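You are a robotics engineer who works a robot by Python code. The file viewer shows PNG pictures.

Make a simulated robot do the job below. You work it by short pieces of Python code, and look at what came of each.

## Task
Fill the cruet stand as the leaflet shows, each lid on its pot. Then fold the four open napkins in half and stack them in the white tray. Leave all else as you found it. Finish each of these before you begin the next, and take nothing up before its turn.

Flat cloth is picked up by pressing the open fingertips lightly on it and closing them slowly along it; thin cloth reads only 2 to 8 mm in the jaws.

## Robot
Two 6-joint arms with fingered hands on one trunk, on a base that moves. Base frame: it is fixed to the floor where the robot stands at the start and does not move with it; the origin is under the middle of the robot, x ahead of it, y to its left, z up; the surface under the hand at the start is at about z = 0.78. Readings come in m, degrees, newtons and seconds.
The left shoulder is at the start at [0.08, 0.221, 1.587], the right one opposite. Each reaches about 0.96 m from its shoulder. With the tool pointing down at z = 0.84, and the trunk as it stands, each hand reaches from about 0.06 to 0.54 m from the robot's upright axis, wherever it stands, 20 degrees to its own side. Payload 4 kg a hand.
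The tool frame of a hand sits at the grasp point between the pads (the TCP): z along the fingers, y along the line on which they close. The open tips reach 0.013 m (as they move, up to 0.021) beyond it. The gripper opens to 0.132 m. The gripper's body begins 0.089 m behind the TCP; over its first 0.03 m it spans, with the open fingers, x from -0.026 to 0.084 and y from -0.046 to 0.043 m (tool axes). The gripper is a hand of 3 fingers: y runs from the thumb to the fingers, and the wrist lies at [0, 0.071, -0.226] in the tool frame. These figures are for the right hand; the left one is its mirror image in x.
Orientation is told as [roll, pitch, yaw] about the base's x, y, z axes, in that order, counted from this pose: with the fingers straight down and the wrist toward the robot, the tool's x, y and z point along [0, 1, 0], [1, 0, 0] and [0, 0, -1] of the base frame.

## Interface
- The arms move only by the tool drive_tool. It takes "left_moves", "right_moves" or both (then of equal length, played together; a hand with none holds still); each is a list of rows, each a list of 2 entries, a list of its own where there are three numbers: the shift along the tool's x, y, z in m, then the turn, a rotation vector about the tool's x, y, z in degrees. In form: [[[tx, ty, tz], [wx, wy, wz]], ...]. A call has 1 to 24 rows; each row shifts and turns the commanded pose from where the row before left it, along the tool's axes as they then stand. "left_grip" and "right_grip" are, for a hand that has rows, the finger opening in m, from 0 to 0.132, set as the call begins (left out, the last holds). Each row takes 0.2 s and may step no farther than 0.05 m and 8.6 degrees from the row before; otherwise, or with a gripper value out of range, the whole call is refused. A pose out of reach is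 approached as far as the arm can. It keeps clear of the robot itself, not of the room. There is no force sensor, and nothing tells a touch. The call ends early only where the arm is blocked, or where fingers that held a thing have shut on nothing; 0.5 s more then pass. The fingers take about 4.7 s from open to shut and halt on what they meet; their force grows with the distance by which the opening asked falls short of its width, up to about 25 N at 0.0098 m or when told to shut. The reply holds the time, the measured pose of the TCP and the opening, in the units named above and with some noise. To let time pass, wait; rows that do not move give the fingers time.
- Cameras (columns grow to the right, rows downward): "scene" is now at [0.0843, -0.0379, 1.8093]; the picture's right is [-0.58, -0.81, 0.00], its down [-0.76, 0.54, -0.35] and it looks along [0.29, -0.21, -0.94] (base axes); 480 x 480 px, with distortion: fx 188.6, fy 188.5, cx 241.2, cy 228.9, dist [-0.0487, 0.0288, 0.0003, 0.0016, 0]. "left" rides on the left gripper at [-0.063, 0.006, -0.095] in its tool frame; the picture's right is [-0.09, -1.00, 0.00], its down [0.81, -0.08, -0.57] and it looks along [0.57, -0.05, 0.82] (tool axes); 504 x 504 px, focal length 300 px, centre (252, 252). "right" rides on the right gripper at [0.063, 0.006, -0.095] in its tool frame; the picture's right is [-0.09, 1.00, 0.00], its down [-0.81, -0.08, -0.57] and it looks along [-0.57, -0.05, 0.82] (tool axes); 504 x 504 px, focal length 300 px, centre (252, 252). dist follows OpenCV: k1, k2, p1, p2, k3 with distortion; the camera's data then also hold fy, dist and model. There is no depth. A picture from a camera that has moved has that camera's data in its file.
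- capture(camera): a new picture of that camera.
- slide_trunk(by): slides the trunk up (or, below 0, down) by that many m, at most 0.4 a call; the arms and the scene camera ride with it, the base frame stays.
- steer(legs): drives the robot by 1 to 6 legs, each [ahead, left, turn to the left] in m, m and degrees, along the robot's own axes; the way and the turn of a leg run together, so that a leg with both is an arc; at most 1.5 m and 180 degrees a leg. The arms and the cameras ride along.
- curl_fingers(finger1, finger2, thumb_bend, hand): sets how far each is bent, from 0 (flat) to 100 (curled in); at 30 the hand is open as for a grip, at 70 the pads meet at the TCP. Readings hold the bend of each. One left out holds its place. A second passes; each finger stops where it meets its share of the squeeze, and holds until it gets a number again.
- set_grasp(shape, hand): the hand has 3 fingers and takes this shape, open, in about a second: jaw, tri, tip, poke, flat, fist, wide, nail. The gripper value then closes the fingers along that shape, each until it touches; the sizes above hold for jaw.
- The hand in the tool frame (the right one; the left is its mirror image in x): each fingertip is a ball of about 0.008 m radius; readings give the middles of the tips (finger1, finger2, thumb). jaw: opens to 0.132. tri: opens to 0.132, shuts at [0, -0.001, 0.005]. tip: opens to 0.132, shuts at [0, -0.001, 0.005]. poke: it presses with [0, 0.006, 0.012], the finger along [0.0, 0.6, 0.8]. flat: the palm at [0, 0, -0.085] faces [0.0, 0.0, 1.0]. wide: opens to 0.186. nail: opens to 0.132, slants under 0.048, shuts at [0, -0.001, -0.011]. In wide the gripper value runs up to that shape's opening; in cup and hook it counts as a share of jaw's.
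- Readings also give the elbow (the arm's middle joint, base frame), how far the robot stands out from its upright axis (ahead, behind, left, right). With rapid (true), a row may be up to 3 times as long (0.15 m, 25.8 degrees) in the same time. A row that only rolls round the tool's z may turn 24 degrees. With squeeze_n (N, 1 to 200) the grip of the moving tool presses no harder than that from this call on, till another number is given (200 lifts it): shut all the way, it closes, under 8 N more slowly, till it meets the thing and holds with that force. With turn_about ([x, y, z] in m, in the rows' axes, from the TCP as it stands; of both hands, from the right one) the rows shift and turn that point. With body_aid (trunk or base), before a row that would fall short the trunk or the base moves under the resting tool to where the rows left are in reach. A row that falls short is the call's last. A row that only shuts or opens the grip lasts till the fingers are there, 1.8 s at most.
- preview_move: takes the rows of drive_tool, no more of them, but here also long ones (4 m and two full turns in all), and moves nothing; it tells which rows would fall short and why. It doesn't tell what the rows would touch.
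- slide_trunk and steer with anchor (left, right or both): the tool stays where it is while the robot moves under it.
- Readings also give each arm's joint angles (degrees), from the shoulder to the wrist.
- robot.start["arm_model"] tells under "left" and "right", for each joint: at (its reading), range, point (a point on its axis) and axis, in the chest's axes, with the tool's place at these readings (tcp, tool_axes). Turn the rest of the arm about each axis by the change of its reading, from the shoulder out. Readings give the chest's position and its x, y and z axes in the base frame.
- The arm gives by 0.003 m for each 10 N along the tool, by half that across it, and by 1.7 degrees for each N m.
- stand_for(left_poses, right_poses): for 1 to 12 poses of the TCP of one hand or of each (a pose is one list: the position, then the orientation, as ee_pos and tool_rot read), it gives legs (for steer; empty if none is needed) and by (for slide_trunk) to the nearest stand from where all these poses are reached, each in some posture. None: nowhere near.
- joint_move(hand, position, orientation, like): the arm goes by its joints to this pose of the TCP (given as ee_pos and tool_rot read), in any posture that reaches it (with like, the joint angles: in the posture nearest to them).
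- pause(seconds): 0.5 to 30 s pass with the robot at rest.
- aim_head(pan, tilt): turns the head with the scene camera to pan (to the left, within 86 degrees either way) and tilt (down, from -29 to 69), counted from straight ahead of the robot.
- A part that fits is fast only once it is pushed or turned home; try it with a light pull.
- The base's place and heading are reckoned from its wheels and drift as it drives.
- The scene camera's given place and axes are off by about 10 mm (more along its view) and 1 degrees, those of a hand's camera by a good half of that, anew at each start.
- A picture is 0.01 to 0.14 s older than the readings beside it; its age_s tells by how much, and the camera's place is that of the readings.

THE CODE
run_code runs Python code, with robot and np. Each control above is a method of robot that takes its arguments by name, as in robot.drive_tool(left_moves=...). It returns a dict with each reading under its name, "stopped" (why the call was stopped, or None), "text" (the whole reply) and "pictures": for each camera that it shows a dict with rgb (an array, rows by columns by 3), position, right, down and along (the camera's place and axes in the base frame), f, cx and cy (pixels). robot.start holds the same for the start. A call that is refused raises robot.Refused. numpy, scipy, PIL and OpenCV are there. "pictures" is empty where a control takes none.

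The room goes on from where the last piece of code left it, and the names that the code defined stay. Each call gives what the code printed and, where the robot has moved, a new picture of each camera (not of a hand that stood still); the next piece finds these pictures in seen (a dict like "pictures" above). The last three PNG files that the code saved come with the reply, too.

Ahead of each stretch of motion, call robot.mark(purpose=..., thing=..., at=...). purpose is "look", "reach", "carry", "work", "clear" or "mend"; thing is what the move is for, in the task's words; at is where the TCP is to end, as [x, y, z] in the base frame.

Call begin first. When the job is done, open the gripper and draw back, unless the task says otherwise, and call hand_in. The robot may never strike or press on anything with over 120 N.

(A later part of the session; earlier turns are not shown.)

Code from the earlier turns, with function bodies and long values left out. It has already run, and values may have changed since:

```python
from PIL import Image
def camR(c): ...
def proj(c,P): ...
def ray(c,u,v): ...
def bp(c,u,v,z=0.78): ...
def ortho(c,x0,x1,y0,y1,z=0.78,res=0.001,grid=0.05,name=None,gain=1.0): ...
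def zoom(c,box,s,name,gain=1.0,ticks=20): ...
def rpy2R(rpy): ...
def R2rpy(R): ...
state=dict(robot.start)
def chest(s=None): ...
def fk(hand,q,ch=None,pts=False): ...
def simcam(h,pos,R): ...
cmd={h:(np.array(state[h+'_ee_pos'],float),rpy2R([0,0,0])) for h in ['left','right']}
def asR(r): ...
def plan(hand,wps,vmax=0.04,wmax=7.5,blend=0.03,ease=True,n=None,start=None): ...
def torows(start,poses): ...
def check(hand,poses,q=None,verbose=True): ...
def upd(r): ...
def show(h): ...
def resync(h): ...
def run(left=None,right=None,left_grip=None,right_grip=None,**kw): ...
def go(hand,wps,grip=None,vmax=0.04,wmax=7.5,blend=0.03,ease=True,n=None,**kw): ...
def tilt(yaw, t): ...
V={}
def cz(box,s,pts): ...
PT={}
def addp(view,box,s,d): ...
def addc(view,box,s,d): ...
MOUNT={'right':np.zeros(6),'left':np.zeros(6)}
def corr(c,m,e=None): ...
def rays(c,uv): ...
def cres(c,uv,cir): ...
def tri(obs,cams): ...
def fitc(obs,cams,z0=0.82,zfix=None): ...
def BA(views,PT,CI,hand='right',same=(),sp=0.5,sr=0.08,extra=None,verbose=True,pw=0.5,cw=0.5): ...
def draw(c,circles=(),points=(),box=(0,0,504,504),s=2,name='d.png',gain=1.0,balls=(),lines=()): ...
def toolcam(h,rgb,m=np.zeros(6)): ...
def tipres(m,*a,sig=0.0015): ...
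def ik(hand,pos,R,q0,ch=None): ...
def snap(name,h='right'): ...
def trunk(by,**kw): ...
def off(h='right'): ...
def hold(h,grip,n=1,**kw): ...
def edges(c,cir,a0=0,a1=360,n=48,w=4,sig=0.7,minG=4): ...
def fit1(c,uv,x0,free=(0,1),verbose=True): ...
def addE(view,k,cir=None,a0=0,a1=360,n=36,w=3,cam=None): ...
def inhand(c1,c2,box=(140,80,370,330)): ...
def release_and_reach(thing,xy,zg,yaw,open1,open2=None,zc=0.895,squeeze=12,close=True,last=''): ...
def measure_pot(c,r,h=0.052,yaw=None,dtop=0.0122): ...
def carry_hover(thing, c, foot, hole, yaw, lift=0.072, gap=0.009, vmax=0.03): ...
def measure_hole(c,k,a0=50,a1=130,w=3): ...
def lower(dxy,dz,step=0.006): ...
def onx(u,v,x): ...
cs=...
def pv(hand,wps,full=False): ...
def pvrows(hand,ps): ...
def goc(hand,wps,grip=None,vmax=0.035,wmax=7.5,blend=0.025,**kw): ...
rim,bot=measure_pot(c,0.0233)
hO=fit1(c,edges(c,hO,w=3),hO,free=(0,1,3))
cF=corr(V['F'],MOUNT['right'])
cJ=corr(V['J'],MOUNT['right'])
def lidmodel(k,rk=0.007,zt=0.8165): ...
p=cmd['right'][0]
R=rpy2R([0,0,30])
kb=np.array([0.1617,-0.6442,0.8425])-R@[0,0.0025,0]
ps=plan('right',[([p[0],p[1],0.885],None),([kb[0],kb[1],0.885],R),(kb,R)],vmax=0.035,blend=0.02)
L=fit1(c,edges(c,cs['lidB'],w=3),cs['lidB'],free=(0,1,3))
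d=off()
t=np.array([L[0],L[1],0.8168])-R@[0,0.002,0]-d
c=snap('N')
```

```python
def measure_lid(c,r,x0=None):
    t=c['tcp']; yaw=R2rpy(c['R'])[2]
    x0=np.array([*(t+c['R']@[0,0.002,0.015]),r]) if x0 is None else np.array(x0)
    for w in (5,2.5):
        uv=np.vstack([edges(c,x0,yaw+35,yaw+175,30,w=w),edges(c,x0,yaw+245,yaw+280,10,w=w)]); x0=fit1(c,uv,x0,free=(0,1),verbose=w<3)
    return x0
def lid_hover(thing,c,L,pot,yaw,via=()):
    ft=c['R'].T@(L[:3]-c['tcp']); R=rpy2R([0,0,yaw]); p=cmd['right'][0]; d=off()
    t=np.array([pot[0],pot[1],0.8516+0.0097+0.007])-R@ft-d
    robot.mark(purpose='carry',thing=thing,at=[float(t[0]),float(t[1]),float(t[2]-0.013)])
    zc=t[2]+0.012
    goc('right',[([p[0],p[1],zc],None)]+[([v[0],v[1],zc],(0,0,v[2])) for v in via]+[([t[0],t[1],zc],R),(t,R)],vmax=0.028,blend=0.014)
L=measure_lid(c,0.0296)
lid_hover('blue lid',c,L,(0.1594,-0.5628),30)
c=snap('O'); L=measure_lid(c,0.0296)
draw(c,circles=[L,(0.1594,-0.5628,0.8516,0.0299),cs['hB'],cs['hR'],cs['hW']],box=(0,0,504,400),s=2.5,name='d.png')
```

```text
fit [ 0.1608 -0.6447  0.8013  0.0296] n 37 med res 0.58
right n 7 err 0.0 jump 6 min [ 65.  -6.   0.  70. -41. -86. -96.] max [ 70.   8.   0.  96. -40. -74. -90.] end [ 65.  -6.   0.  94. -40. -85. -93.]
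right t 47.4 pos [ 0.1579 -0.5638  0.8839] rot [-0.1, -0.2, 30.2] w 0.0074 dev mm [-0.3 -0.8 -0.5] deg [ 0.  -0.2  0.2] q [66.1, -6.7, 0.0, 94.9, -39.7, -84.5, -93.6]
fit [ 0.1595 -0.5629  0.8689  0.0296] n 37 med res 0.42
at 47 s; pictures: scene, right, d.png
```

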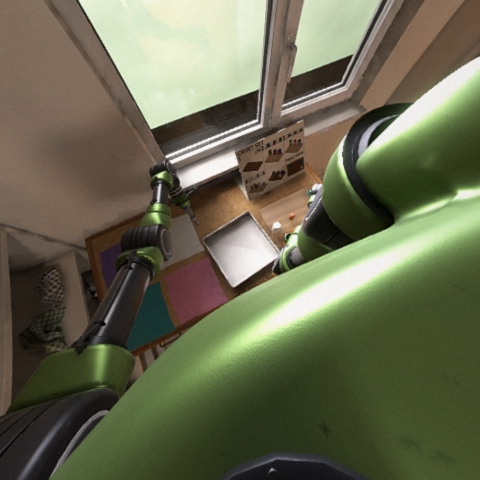

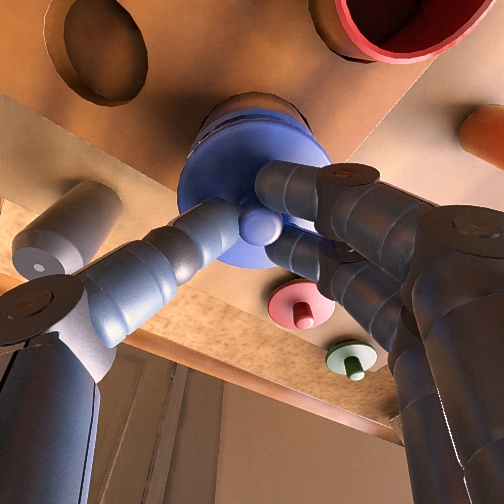

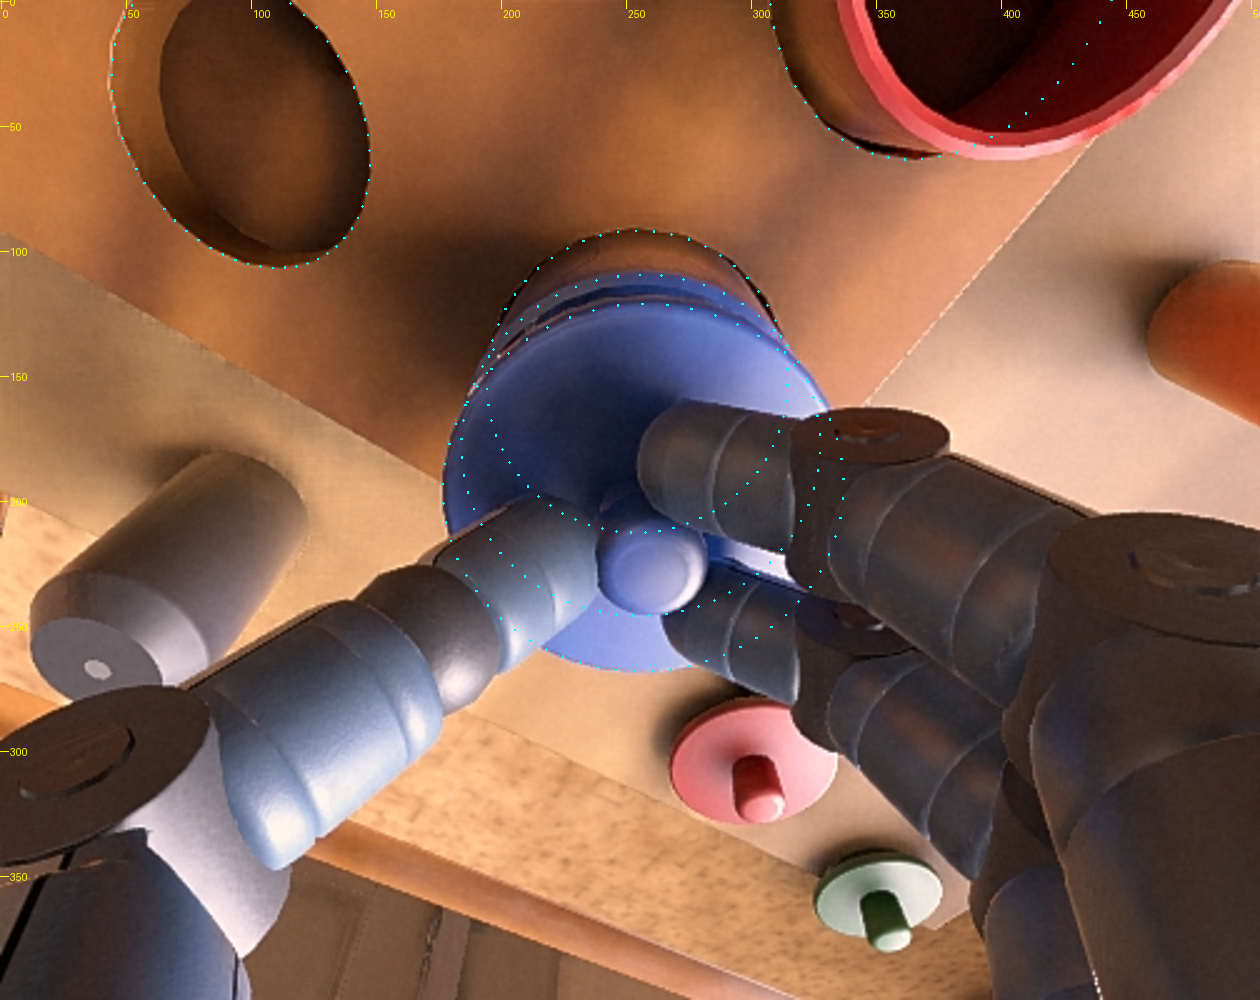

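```python
def measure_rim(c,x0,w=2.5):
    yaw=R2rpy(c['R'])[2]; return fit1(c,edges(c,x0,yaw+50,yaw+130,24,w=w,minG=2),x0)
pr=measure_rim(c,(0.1594,-0.5626,0.8516,0.0299))
cH=corr(V['H'],MOUNT['right']); x0=(0.1594,-0.5626,0.8516,0.0299); fit1(cH,edges(cH,x0,w=2),x0)
cM=corr(V['M'],MOUNT['right']); fit1(cM,edges(cM,x0,w=4,n=90),x0)
draw(c,circles=[L,pr],box=(170,80,340,200),s=7,name='d.png',gain=1.3)
addp('A',(30,0),4,dict(bdot=(211,882))); addp('O',(0,0),2.5,dict(bdot=(97,669)))
print(tri(PT['bdot'],{v:corr(V[v],MOUNT['right']) for v in 'AO'}))
```

```text
fit [ 0.159  -0.5625  0.8516  0.0299] n 23 med res 0.11
fit [ 0.1592 -0.5626  0.8516  0.0299] n 39 med res 0.18
fit [ 0.159  -0.5628  0.8516  0.0299] n 20 med res 0.18
[ 0.083  -0.639   0.8595]
at 47 s; pictures: d.png
```

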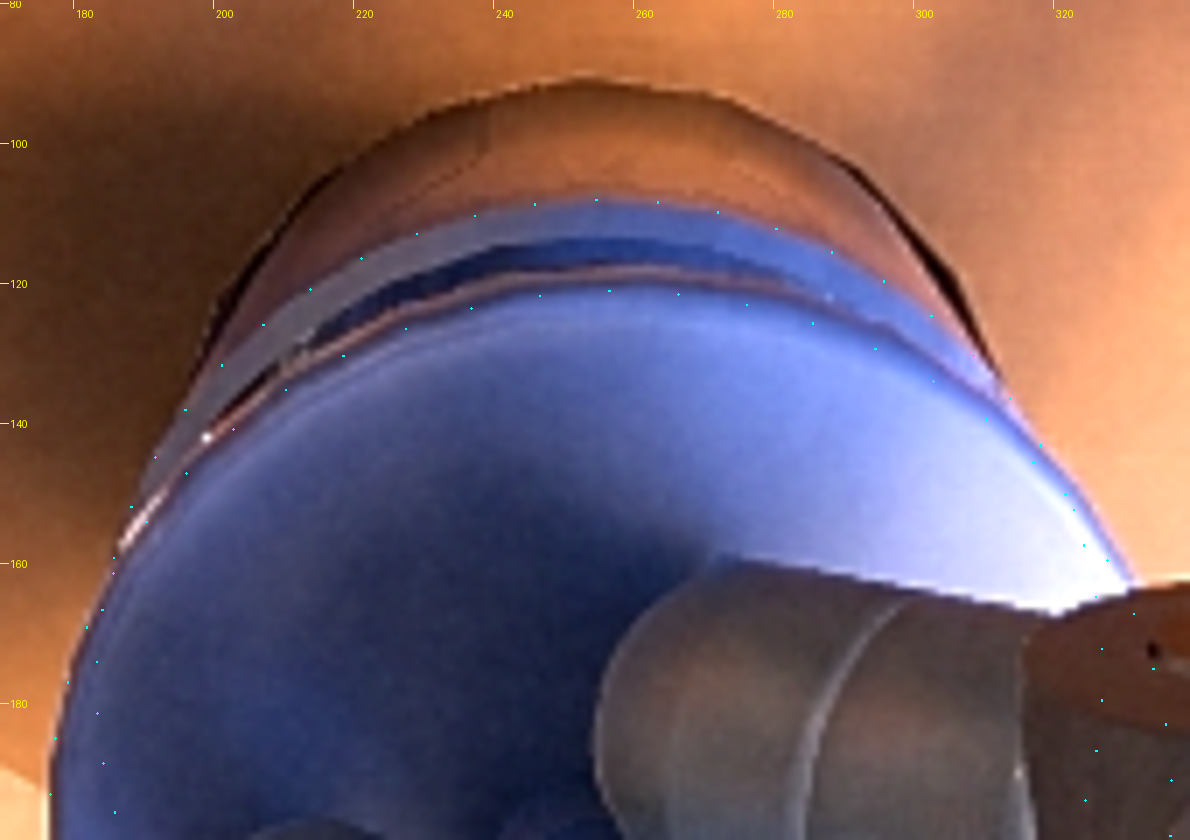

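```python
lower((-0.0003,0.0004),0.0150,step=0.004)
c=snap('P1')
def lid_z(c,r,x0):
    yaw=R2rpy(c['R'])[2]; x0=np.array(x0,float)
    for w in (4,2.5):
        uv=np.vstack([edges(c,x0,yaw+35,yaw+175,30,w=w),edges(c,x0,yaw+245,yaw+280,10,w=w)]); x0=fit1(c,uv,x0,free=(0,1,2),verbose=w<3)
    return x0
L2=lid_z(c,0.0296,L-[0,0,0.014,0]); lid_z(corr(V['O'],MOUNT['right']),0.0296,L)
draw(c,circles=[L2,pr],box=(150,80,360,290),s=5,name='d.png',gain=1.3)
```

```text
right t 48.7 pos [ 0.1578 -0.5632  0.8689] rot [0.0, -0.2, 30.2] w 0.0074 dev mm [-0.1 -0.6 -0.5] deg [ 0.1 -0.2  0.2] q [66.0, -6.3, 0.0, 92.0, -39.8, -82.6, -92.0]
fit [ 0.1596 -0.5621  0.8547  0.0296] n 39 med res 0.32
fit [ 0.1596 -0.5625  0.8697  0.0296] n 36 med res 0.25
at 49 s; pictures: scene, right, d.png
```

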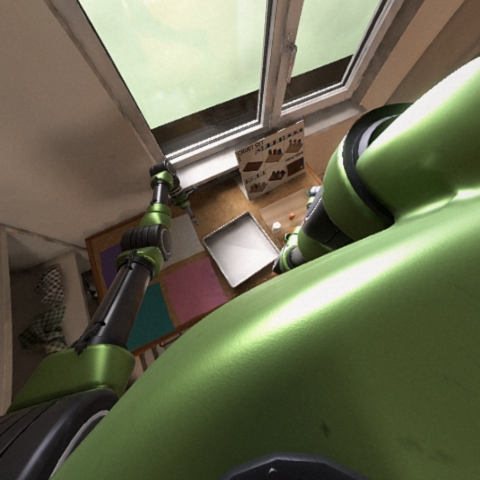

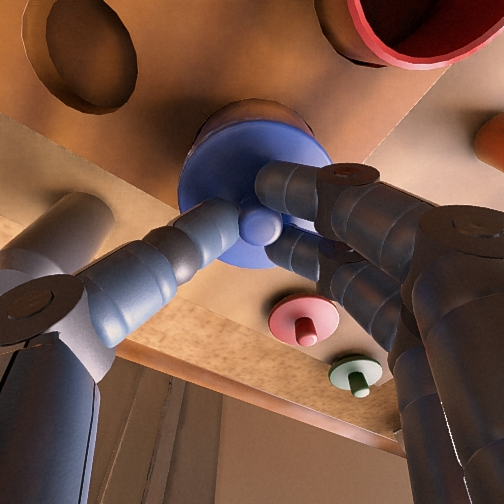

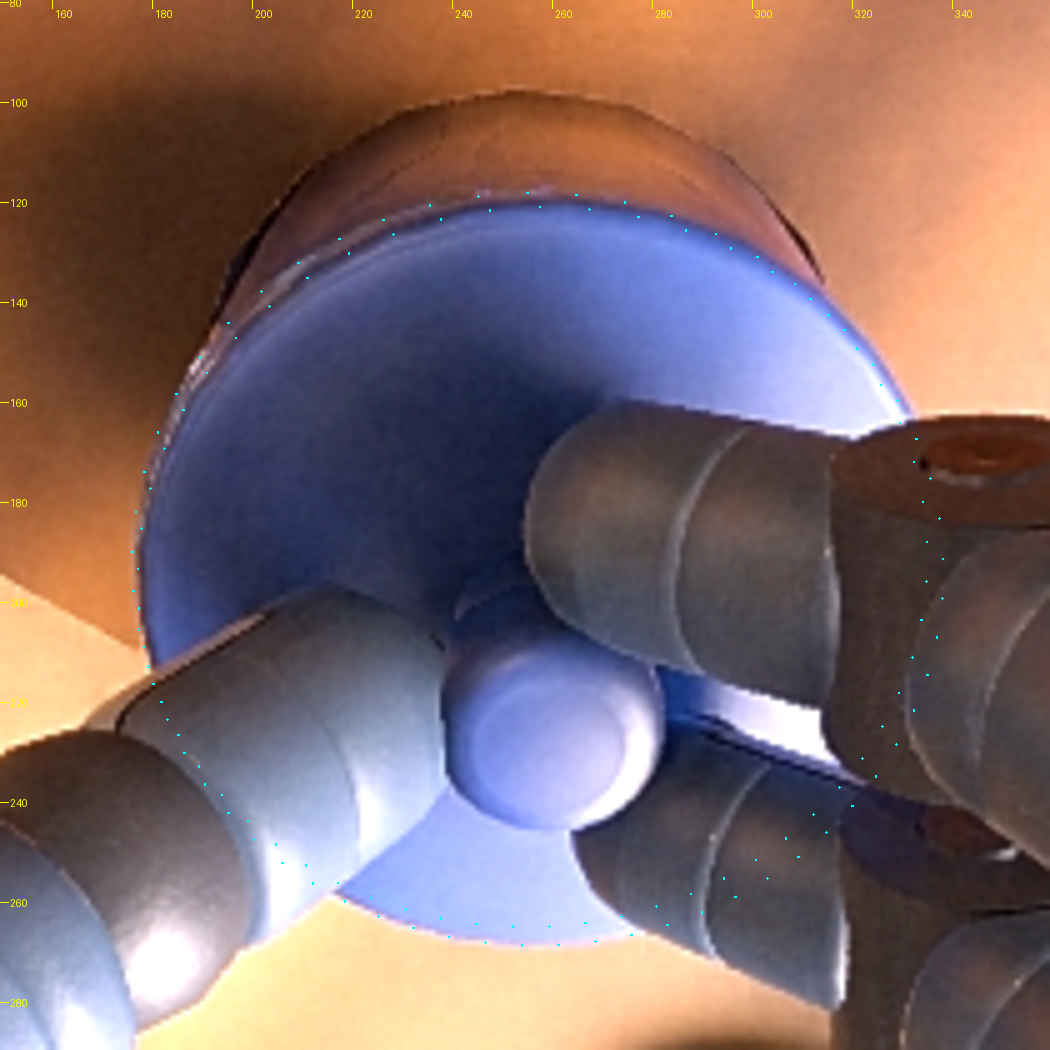

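```python
robot.mark(purpose='work',thing='blue lid',at=list(cmd['right'][0]-[0,0,0.004]))
p,R=cmd['right']
run(right=[(p-[0,0,0.0025],R),(p-[0,0,0.005],R)])
c=snap('P2'); lid_z(c,0.0296,L2); print(state['right_fingertips'])
draw(c,circles=[L2,pr],box=(150,80,360,290),s=5,name='d.png',gain=1.3)
```

```text
right t 49.5 pos [ 0.1576 -0.5637  0.8674] rot [-0.2, -0.2, 30.2] w 0.0078 dev mm [-0.3 -1.1  3. ] deg [-0.1 -0.3  0.2] q [66.1, -6.2, 0.0, 91.5, -39.9, -82.2, -91.7]
fit [ 0.1596 -0.5622  0.8546  0.0296] n 38 med res 0.43
[[0.0123, 0.0099, 0.0051], [-0.0121, 0.0108, 0.0053], [-0.0008, -0.0121, 0.0031]]
at 49 s; pictures: scene, d.png
```

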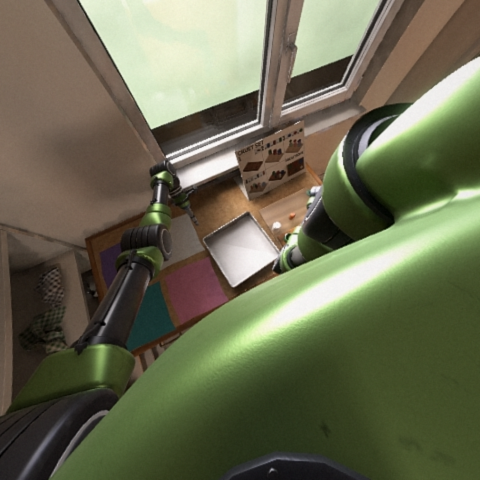

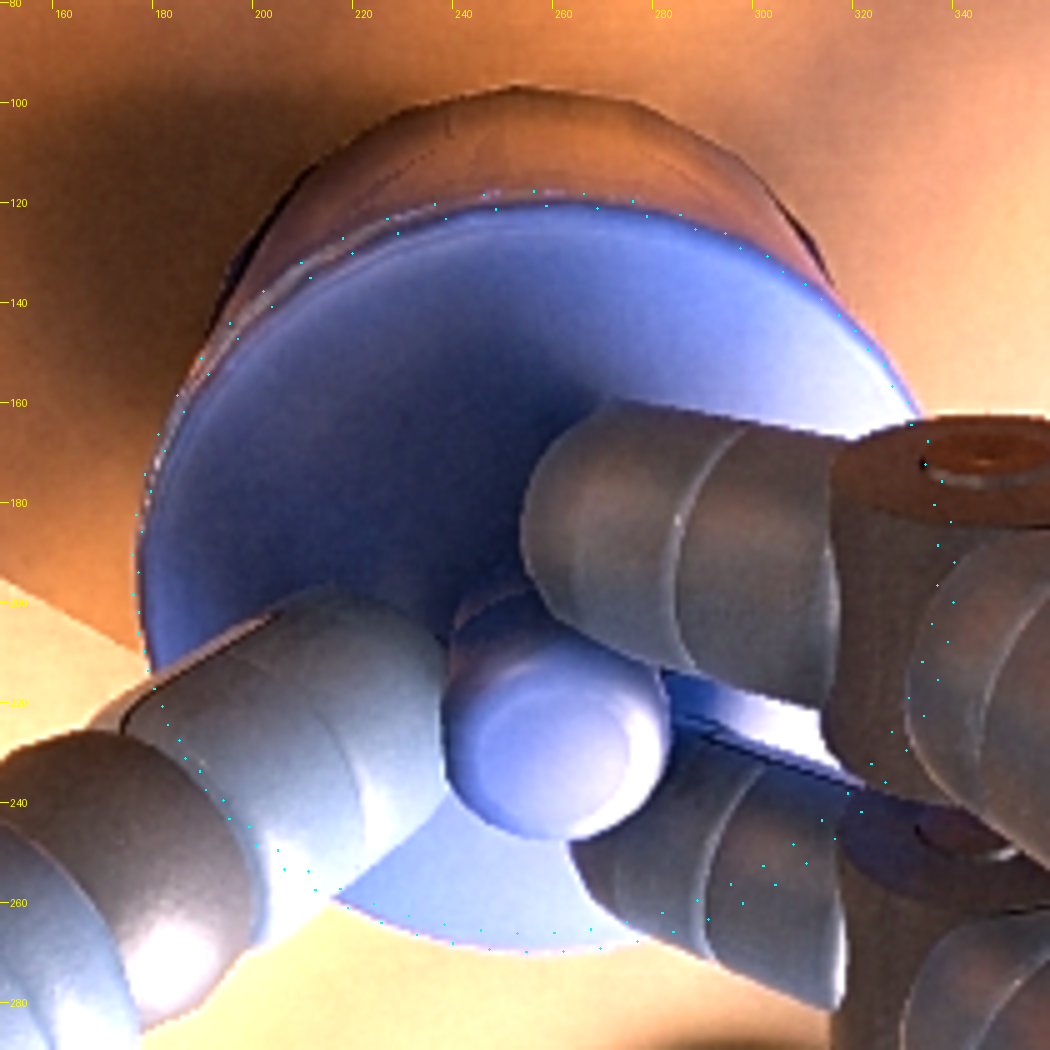

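```python
p,R=cmd['right']
run(right=[(p-[0,0,0.002],R),(p-[0,0,0.004],R),(p-[0,0,0.004],R),(p+[0,0,0.002],R),(p+[0,0,0.0065],R)])
c=snap('P3'); lid_z(c,0.0296,L2+[0,0,0.003,0]); print(state['right_fingertips'])
draw(c,circles=[L2,pr],box=(150,80,360,290),s=5,name='d.png',gain=1.3)
```

```text
right t 51.0 pos [ 0.1573 -0.563   0.8703] rot [0.0, -0.2, 30.2] w 0.0074 dev mm [-0.6 -0.4 -0.6] deg [ 0.1 -0.2  0.2] q [66.1, -6.4, 0.0, 92.3, -39.8, -82.7, -92.2]
fit [ 0.1594 -0.5615  0.8574  0.0296] n 39 med res 0.18
[[0.0123, 0.0099, 0.0051], [-0.0121, 0.0108, 0.0053], [-0.0008, -0.0121, 0.0031]]
at 51 s; pictures: scene, d.png
```

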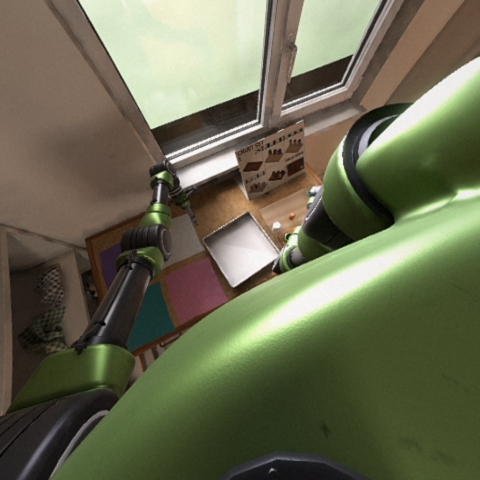

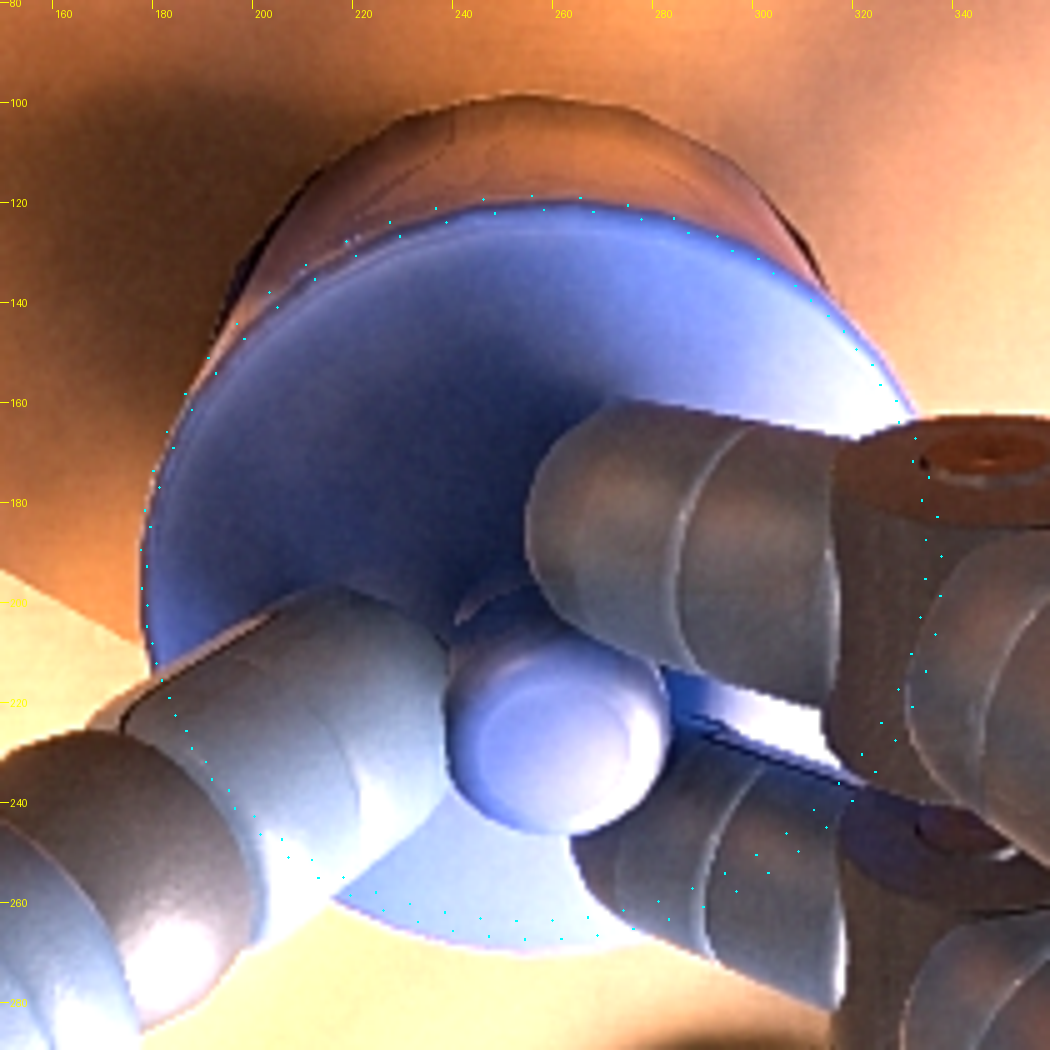

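```python
ims=[]
for v in ('P1','P2','P3'):
    cc=corr(V[v],MOUNT['right']); ims.append(np.array(draw(cc,circles=[pr],box=(172,105,332,165),s=8,name='d.png',gain=1.3)))
Image.fromarray(np.vstack(ims)).save('d.png')
```

```text
at 51 s; pictures: d.png
```

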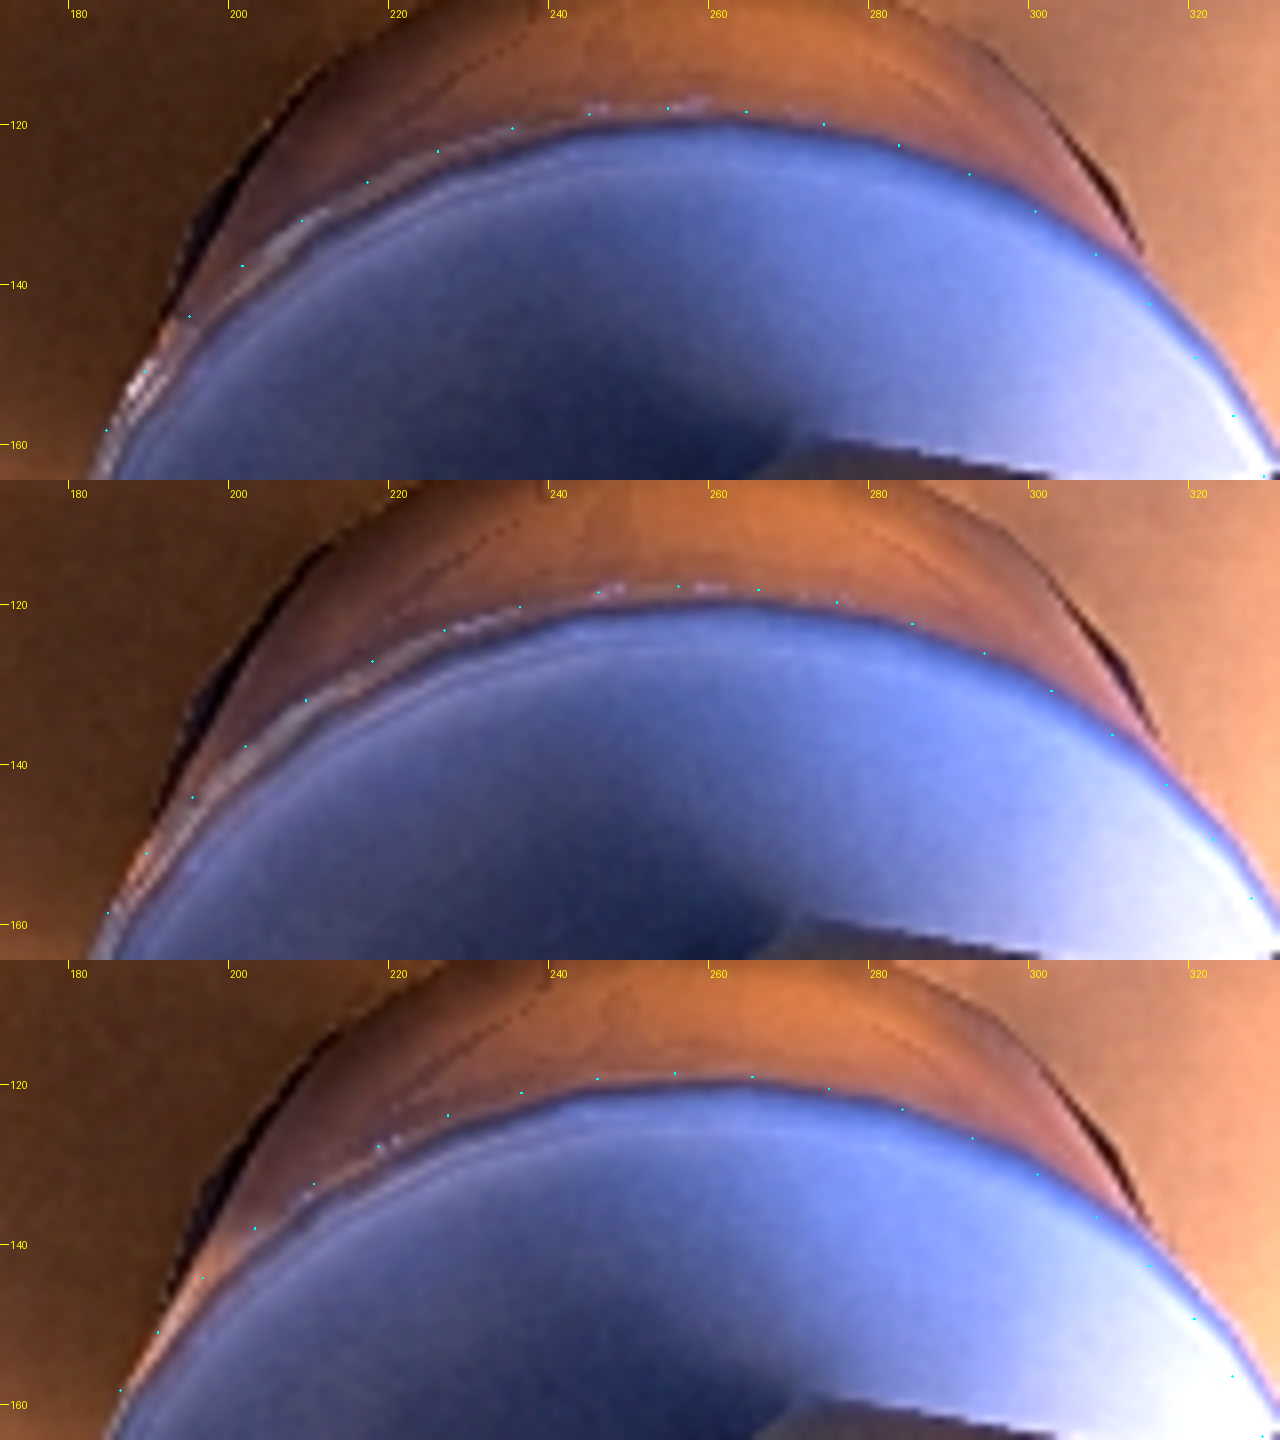

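```python
p,R=cmd['right']
run(right=[(p+[0,0,0.004],R)])
c=snap('P4'); L4=lid_z(c,0.0296,L2+[0,0,0.007,0])
draw(c,circles=[pr],box=(172,85,332,185),s=8,name='d.png',gain=1.3)
```

```text
right t 51.5 pos [ 0.1573 -0.5633  0.8743] rot [0.0, -0.2, 30.2] w 0.0074 dev mm [-0.6 -0.7 -0.6] deg [ 0.1 -0.2  0.2] q [66.1, -6.5, 0.0, 93.1, -39.8, -83.2, -92.6]
fit [ 0.1592 -0.5618  0.861   0.0296] n 38 med res 0.25
at 52 s; pictures: scene, right, d.png
```

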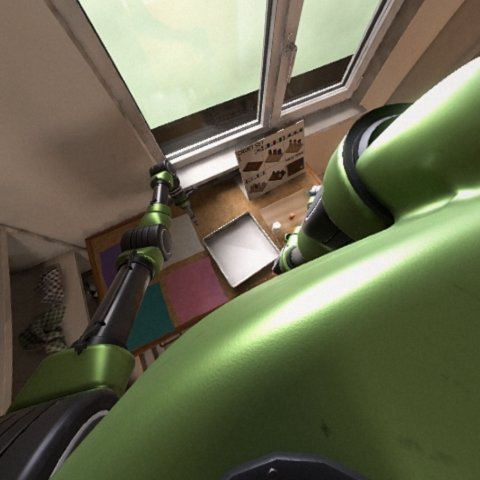

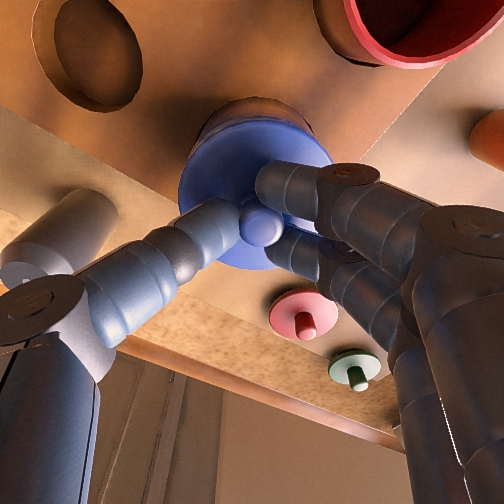

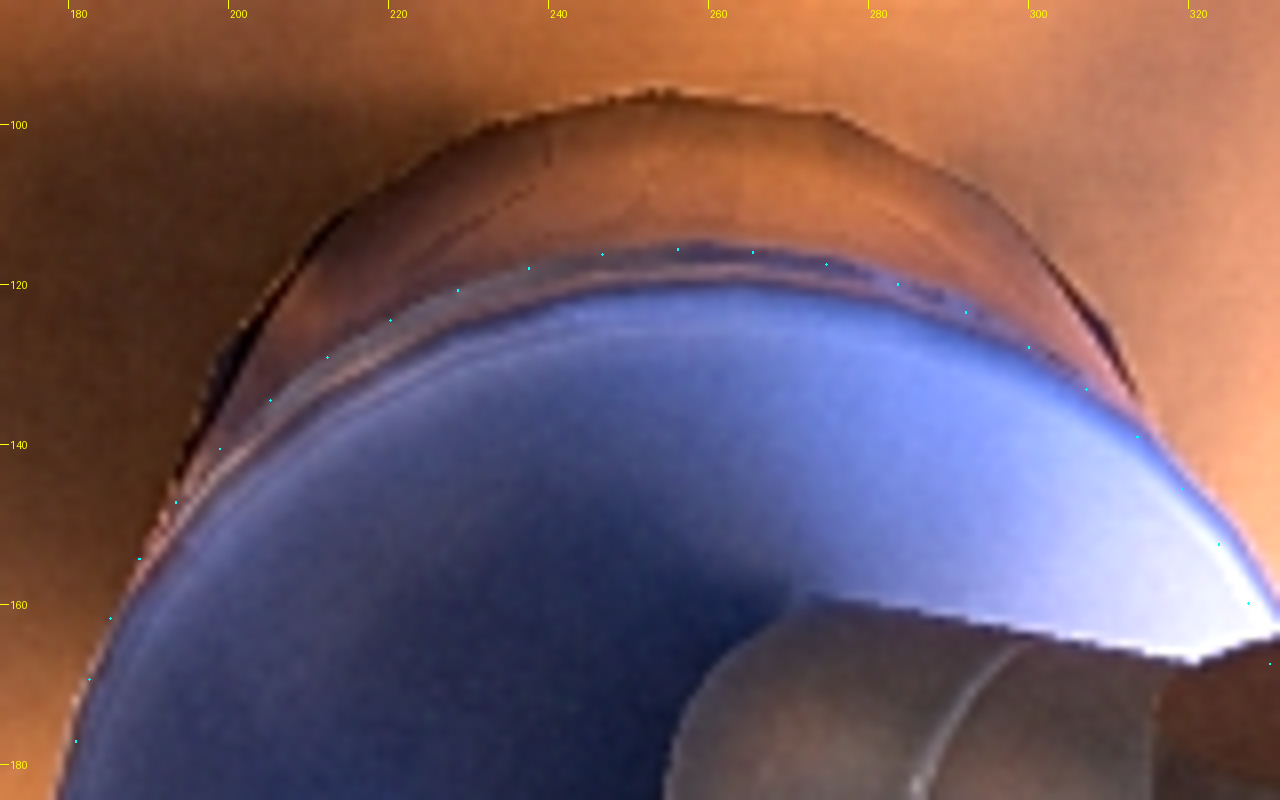

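```python
robot.mark(purpose='carry',thing='blue lid',at=list(cmd['right'][0]-[0,0,0.007]))
lower((0.0,-0.0004),0.0072,step=0.004)
robot.mark(purpose='clear',thing='blue lid',at=list(cmd['right'][0]+[0,0,0.025]))
hold('right',0.026)
c=snap('P5'); L5=lid_z(c,0.0296,L2)
draw(c,circles=[L5],box=(150,80,360,290),s=5,name='d.png',gain=1.3)
```

```text
right t 52.4 pos [ 0.1575 -0.5638  0.868 ] rot [0.0, -0.2, 30.2] w 0.0074 dev mm [-0.4 -0.8  0.3] deg [ 0.1 -0.2  0.2] q [66.1, -6.3, 0.0, 91.8, -39.9, -82.4, -91.9]
right t 54.0 pos [ 0.1582 -0.5631  0.8671] rot [0.0, -0.2, 30.2] w 0.0293 dev mm [ 0.3 -0.1 -0.6] deg [ 0.1 -0.2  0.2] q [66.0, -6.3, 0.0, 91.6, -39.8, -82.4, -91.7]
fit [ 0.1598 -0.5616  0.8553  0.0296] n 38 med res 0.25
at 54 s; pictures: scene, right, d.png
```

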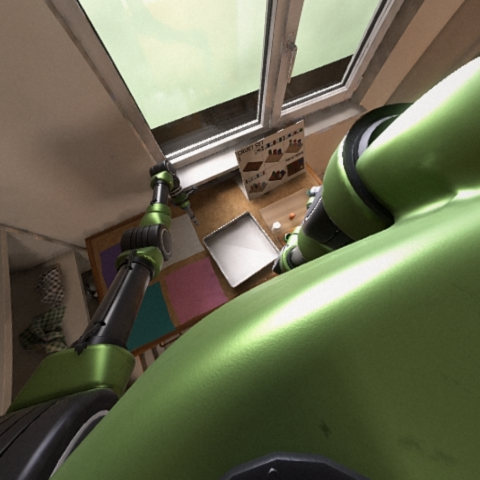

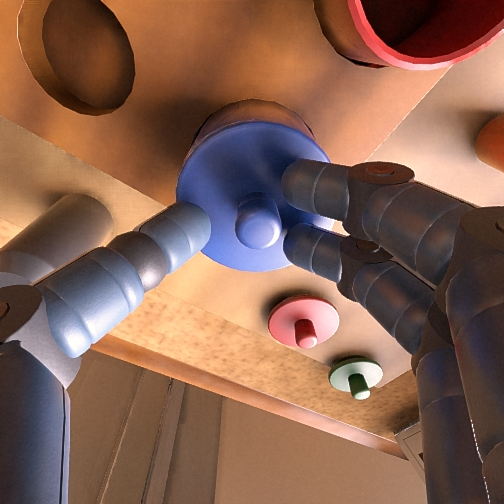

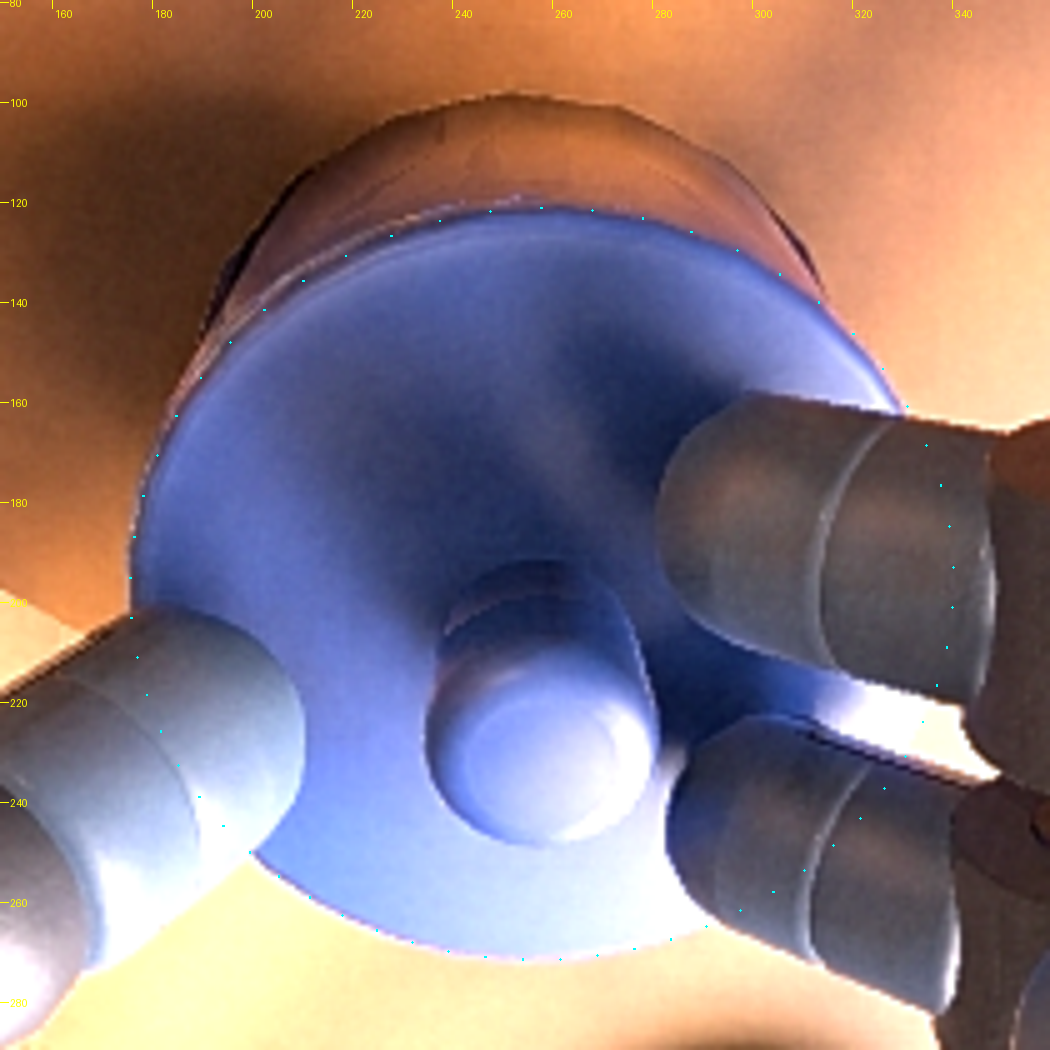

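```python
def reach_lid(thing,xy,yaw,zc=0.895,via=()):
    p=cmd['right'][0]; R=rpy2R([0,0,yaw]); t=np.array([xy[0],xy[1],0.8168])-R@[0,0.0018,0]-np.array([-0.0003,-0.0007,-0.0007])
    robot.mark(purpose='reach',thing=thing,at=[float(v) for v in t])
    goc('right',[([p[0],p[1],zc],None)]+[([v[0],v[1],zc],(0,0,v[2])) for v in via]+[([t[0],t[1],zc-0.025],R),(t,R)],vmax=0.03,blend=0.018)
reach_lid('red lid',(0.2454,-0.6573),40)
c=snap('Q0'); L=lid_z(c,0.0266,[0.2454,-0.6573,0.8015,0.0266]); print(c['R'].T@(L[:3]-c['tcp']))
assert np.linalg.norm((c['R'].T@(L[:3]-c['tcp']))[:2]-[0,0.0018])<0.0025
hold('right',0.003,squeeze_n=4); print(state['right_fingertips'])
c=snap('Q'); L=measure_lid(c,0.0266)
draw(c,circles=[L],box=(150,80,360,290),s=5,name='d.png',gain=1.1)
```

```text
right n 8 err 0.0 jump 8 min [ 61.  -6.   0.  57. -42. -85. -94.] max [ 66.  15.   0.  94. -40. -69. -86.] end [ 61.  15.   0.  57. -42. -69. -86.]
right t 56.3 pos [ 0.2439 -0.6579  0.8167] rot [0.0, -0.2, 39.8] w 0.0257 dev mm [-0.4 -0.1 -0.8] deg [ 0.1 -0.2 -0.2] q [61.2, 14.6, 0.0, 58.0, -42.0, -69.6, -86.7]
fit [ 0.2449 -0.6573  0.8021  0.0266] n 35 med res 0.38
[-0.0002  0.0011  0.0147]
right t 57.7 pos [ 0.2439 -0.6576  0.817 ] rot [0.1, -0.2, 40.1] w 0.0078 dev mm [-0.4  0.2 -0.5] deg [ 0.2 -0.1  0.1] q [61.1, 14.5, 0.0, 58.2, -42.0, -69.6, -87.1]
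[[0.0118, 0.0114, 0.0044], [-0.0121, 0.0124, 0.0048], [-0.0003, -0.0121, 0.0039]]
fit [ 0.2457 -0.6556  0.802   0.0266] n 40 med res 0.3
at 58 s; pictures: scene, right, d.png
```

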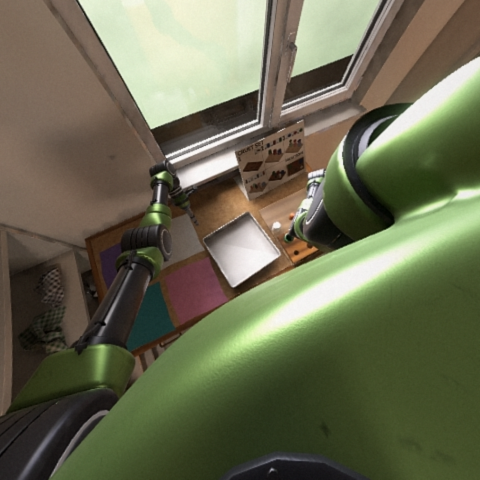

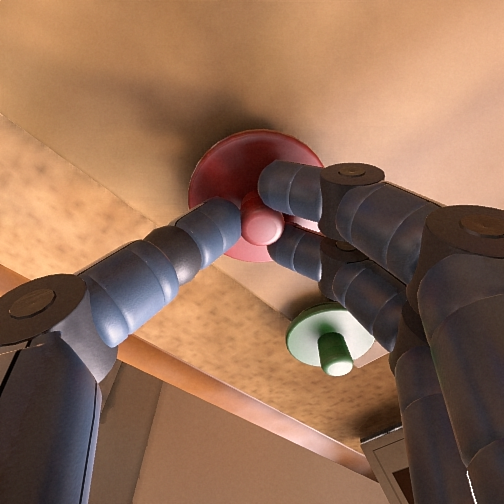

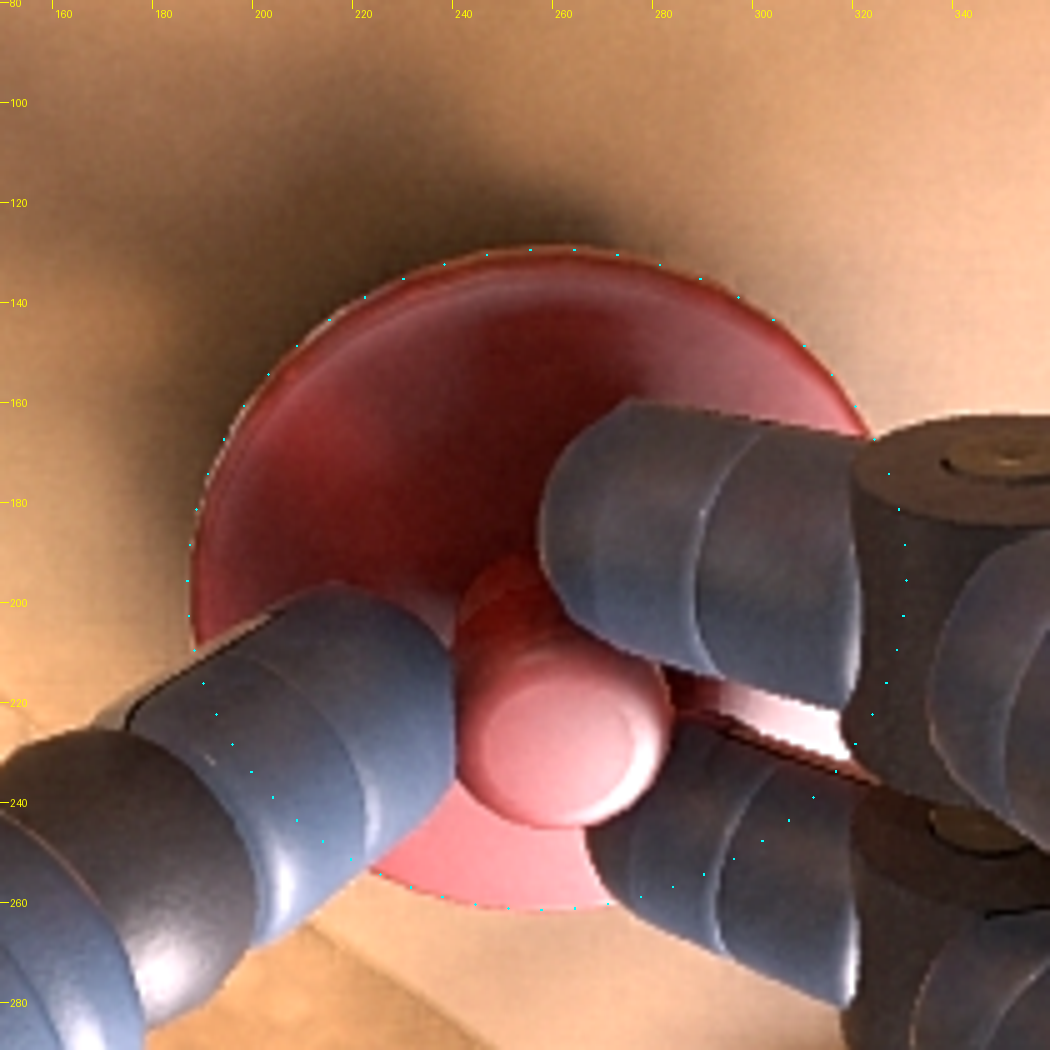

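```python
x0=(0.1728,-0.479,0.8516,0.0268); rr=[]
for v in ('K2','K3','O','P4'):
    cc=corr(V[v],MOUNT['right']); rr.append(fit1(cc,edges(cc,x0,w=3,n=72),x0))
prR=np.mean(rr,0)
lid_hover('red lid',c,L,prR,30,via=[(0.215,-0.56,35)])
c=snap('R'); L=measure_lid(c,0.0266); Lz=lid_z(c,0.0266,L); pr=measure_rim(c,prR)
draw(c,circles=[L,pr],box=(150,80,360,290),s=5,name='d.png',gain=1.1)
```

```text
fit [ 0.1727 -0.4786  0.8516  0.0268] n 58 med res 0.32
fit [ 0.1727 -0.4788  0.8516  0.0268] n 62 med res 0.31
fit [ 0.1727 -0.4783  0.8516  0.0268] n 23 med res 0.19
fit [ 0.1728 -0.4784  0.8516  0.0268] n 20 med res 0.23
right n 11 err 0.0 jump 7 min [ 56. -16.   0.  62. -42. -92. -96.] max [ 61.  14.   0. 105. -40. -72. -85.] end [ 56. -16.   0. 103. -40. -90. -85.]
STOPPED: stopped in row 11 (right hand): the held thing left the tool; the commanded pose is now the measured one
t: 60.4
left_ee_pos: [0.5621, -0.0539, 0.9529]
left_tool_rot: [0.2, 0.1, 0.0]
left_gripper_width: 0.1318
left_shape: jaw
left_bend: [30.0, 30.0, 30.0]
left_fingertips: [[-0.0117, 0.0738, 0.0051], [0.0126, 0.0743, 0.0051], [0.0005, -0.0754, 0.0041]]
left_joint angles: [-26.4, 45.1, 0.0, 31.1, 17.9, -112.1, 27.8]
left_elbow: [0.342, 0.091, 1.299]
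right_ee_pos: [0.1711, -0.4816, 0.8864]
right_tool_rot: [-0.1, -0.1, 30.2]
right_gripper_width: 0.0031
right_shape: jaw
right_bend: [69.0, 69.0, 69.0]
right_fingertips: [[0.0119, 0.0096, 0.0063], [-0.0117, 0.0102, 0.0052], [0.0007, -0.0096, 0.0037]]
right_joint angles: [56.3, -16.6, 0.0, 104.1, -39.8, -90.2, -85.5]
right_elbow: [0.041, -0.162, 1.166]
right joints allow a turn about the tool's z of: [40.0, -70.0]
trunk travel left (down, up): [-0.789, 0.051]
robot x, y, heading: [0.004, -0.0027, 0.1]
stands out: [0.7, 0.29, 0.32, 0.52]
chest position: [0.0033, -0.0019, 1.5365]
chest axes: [[1.0, 0.0, -0.0022], [0.0, 1.0, 0.0012], [0.0022, -0.0012, 1.0]]
head pan, tilt: [-35.5, 69.1]
stopped in row 11 (right hand): the held thing left the tool; the commanded pose is now the measured one
right t 60.4 pos [ 0.1711 -0.4816  0.8864] rot [-0.1, -0.1, 30.2] w 0.0031 dev mm [ 0.1 -1.3  2.6] deg [-0.  -0.1  0.2] q [56.3, -16.6, 0.0, 104.1, -39.8, -90.2, -85.5]
fit [ 0.1736 -0.4799  0.8714  0.0266] n 11 med res 0.76
fit [ 0.1746 -0.4806  0.8678  0.0266] n 17 med res 1.63
fit [ 0.1727 -0.4787  0.8516  0.0268] n 24 med res 0.08
at 60 s; pictures: scene, right, d.png
```

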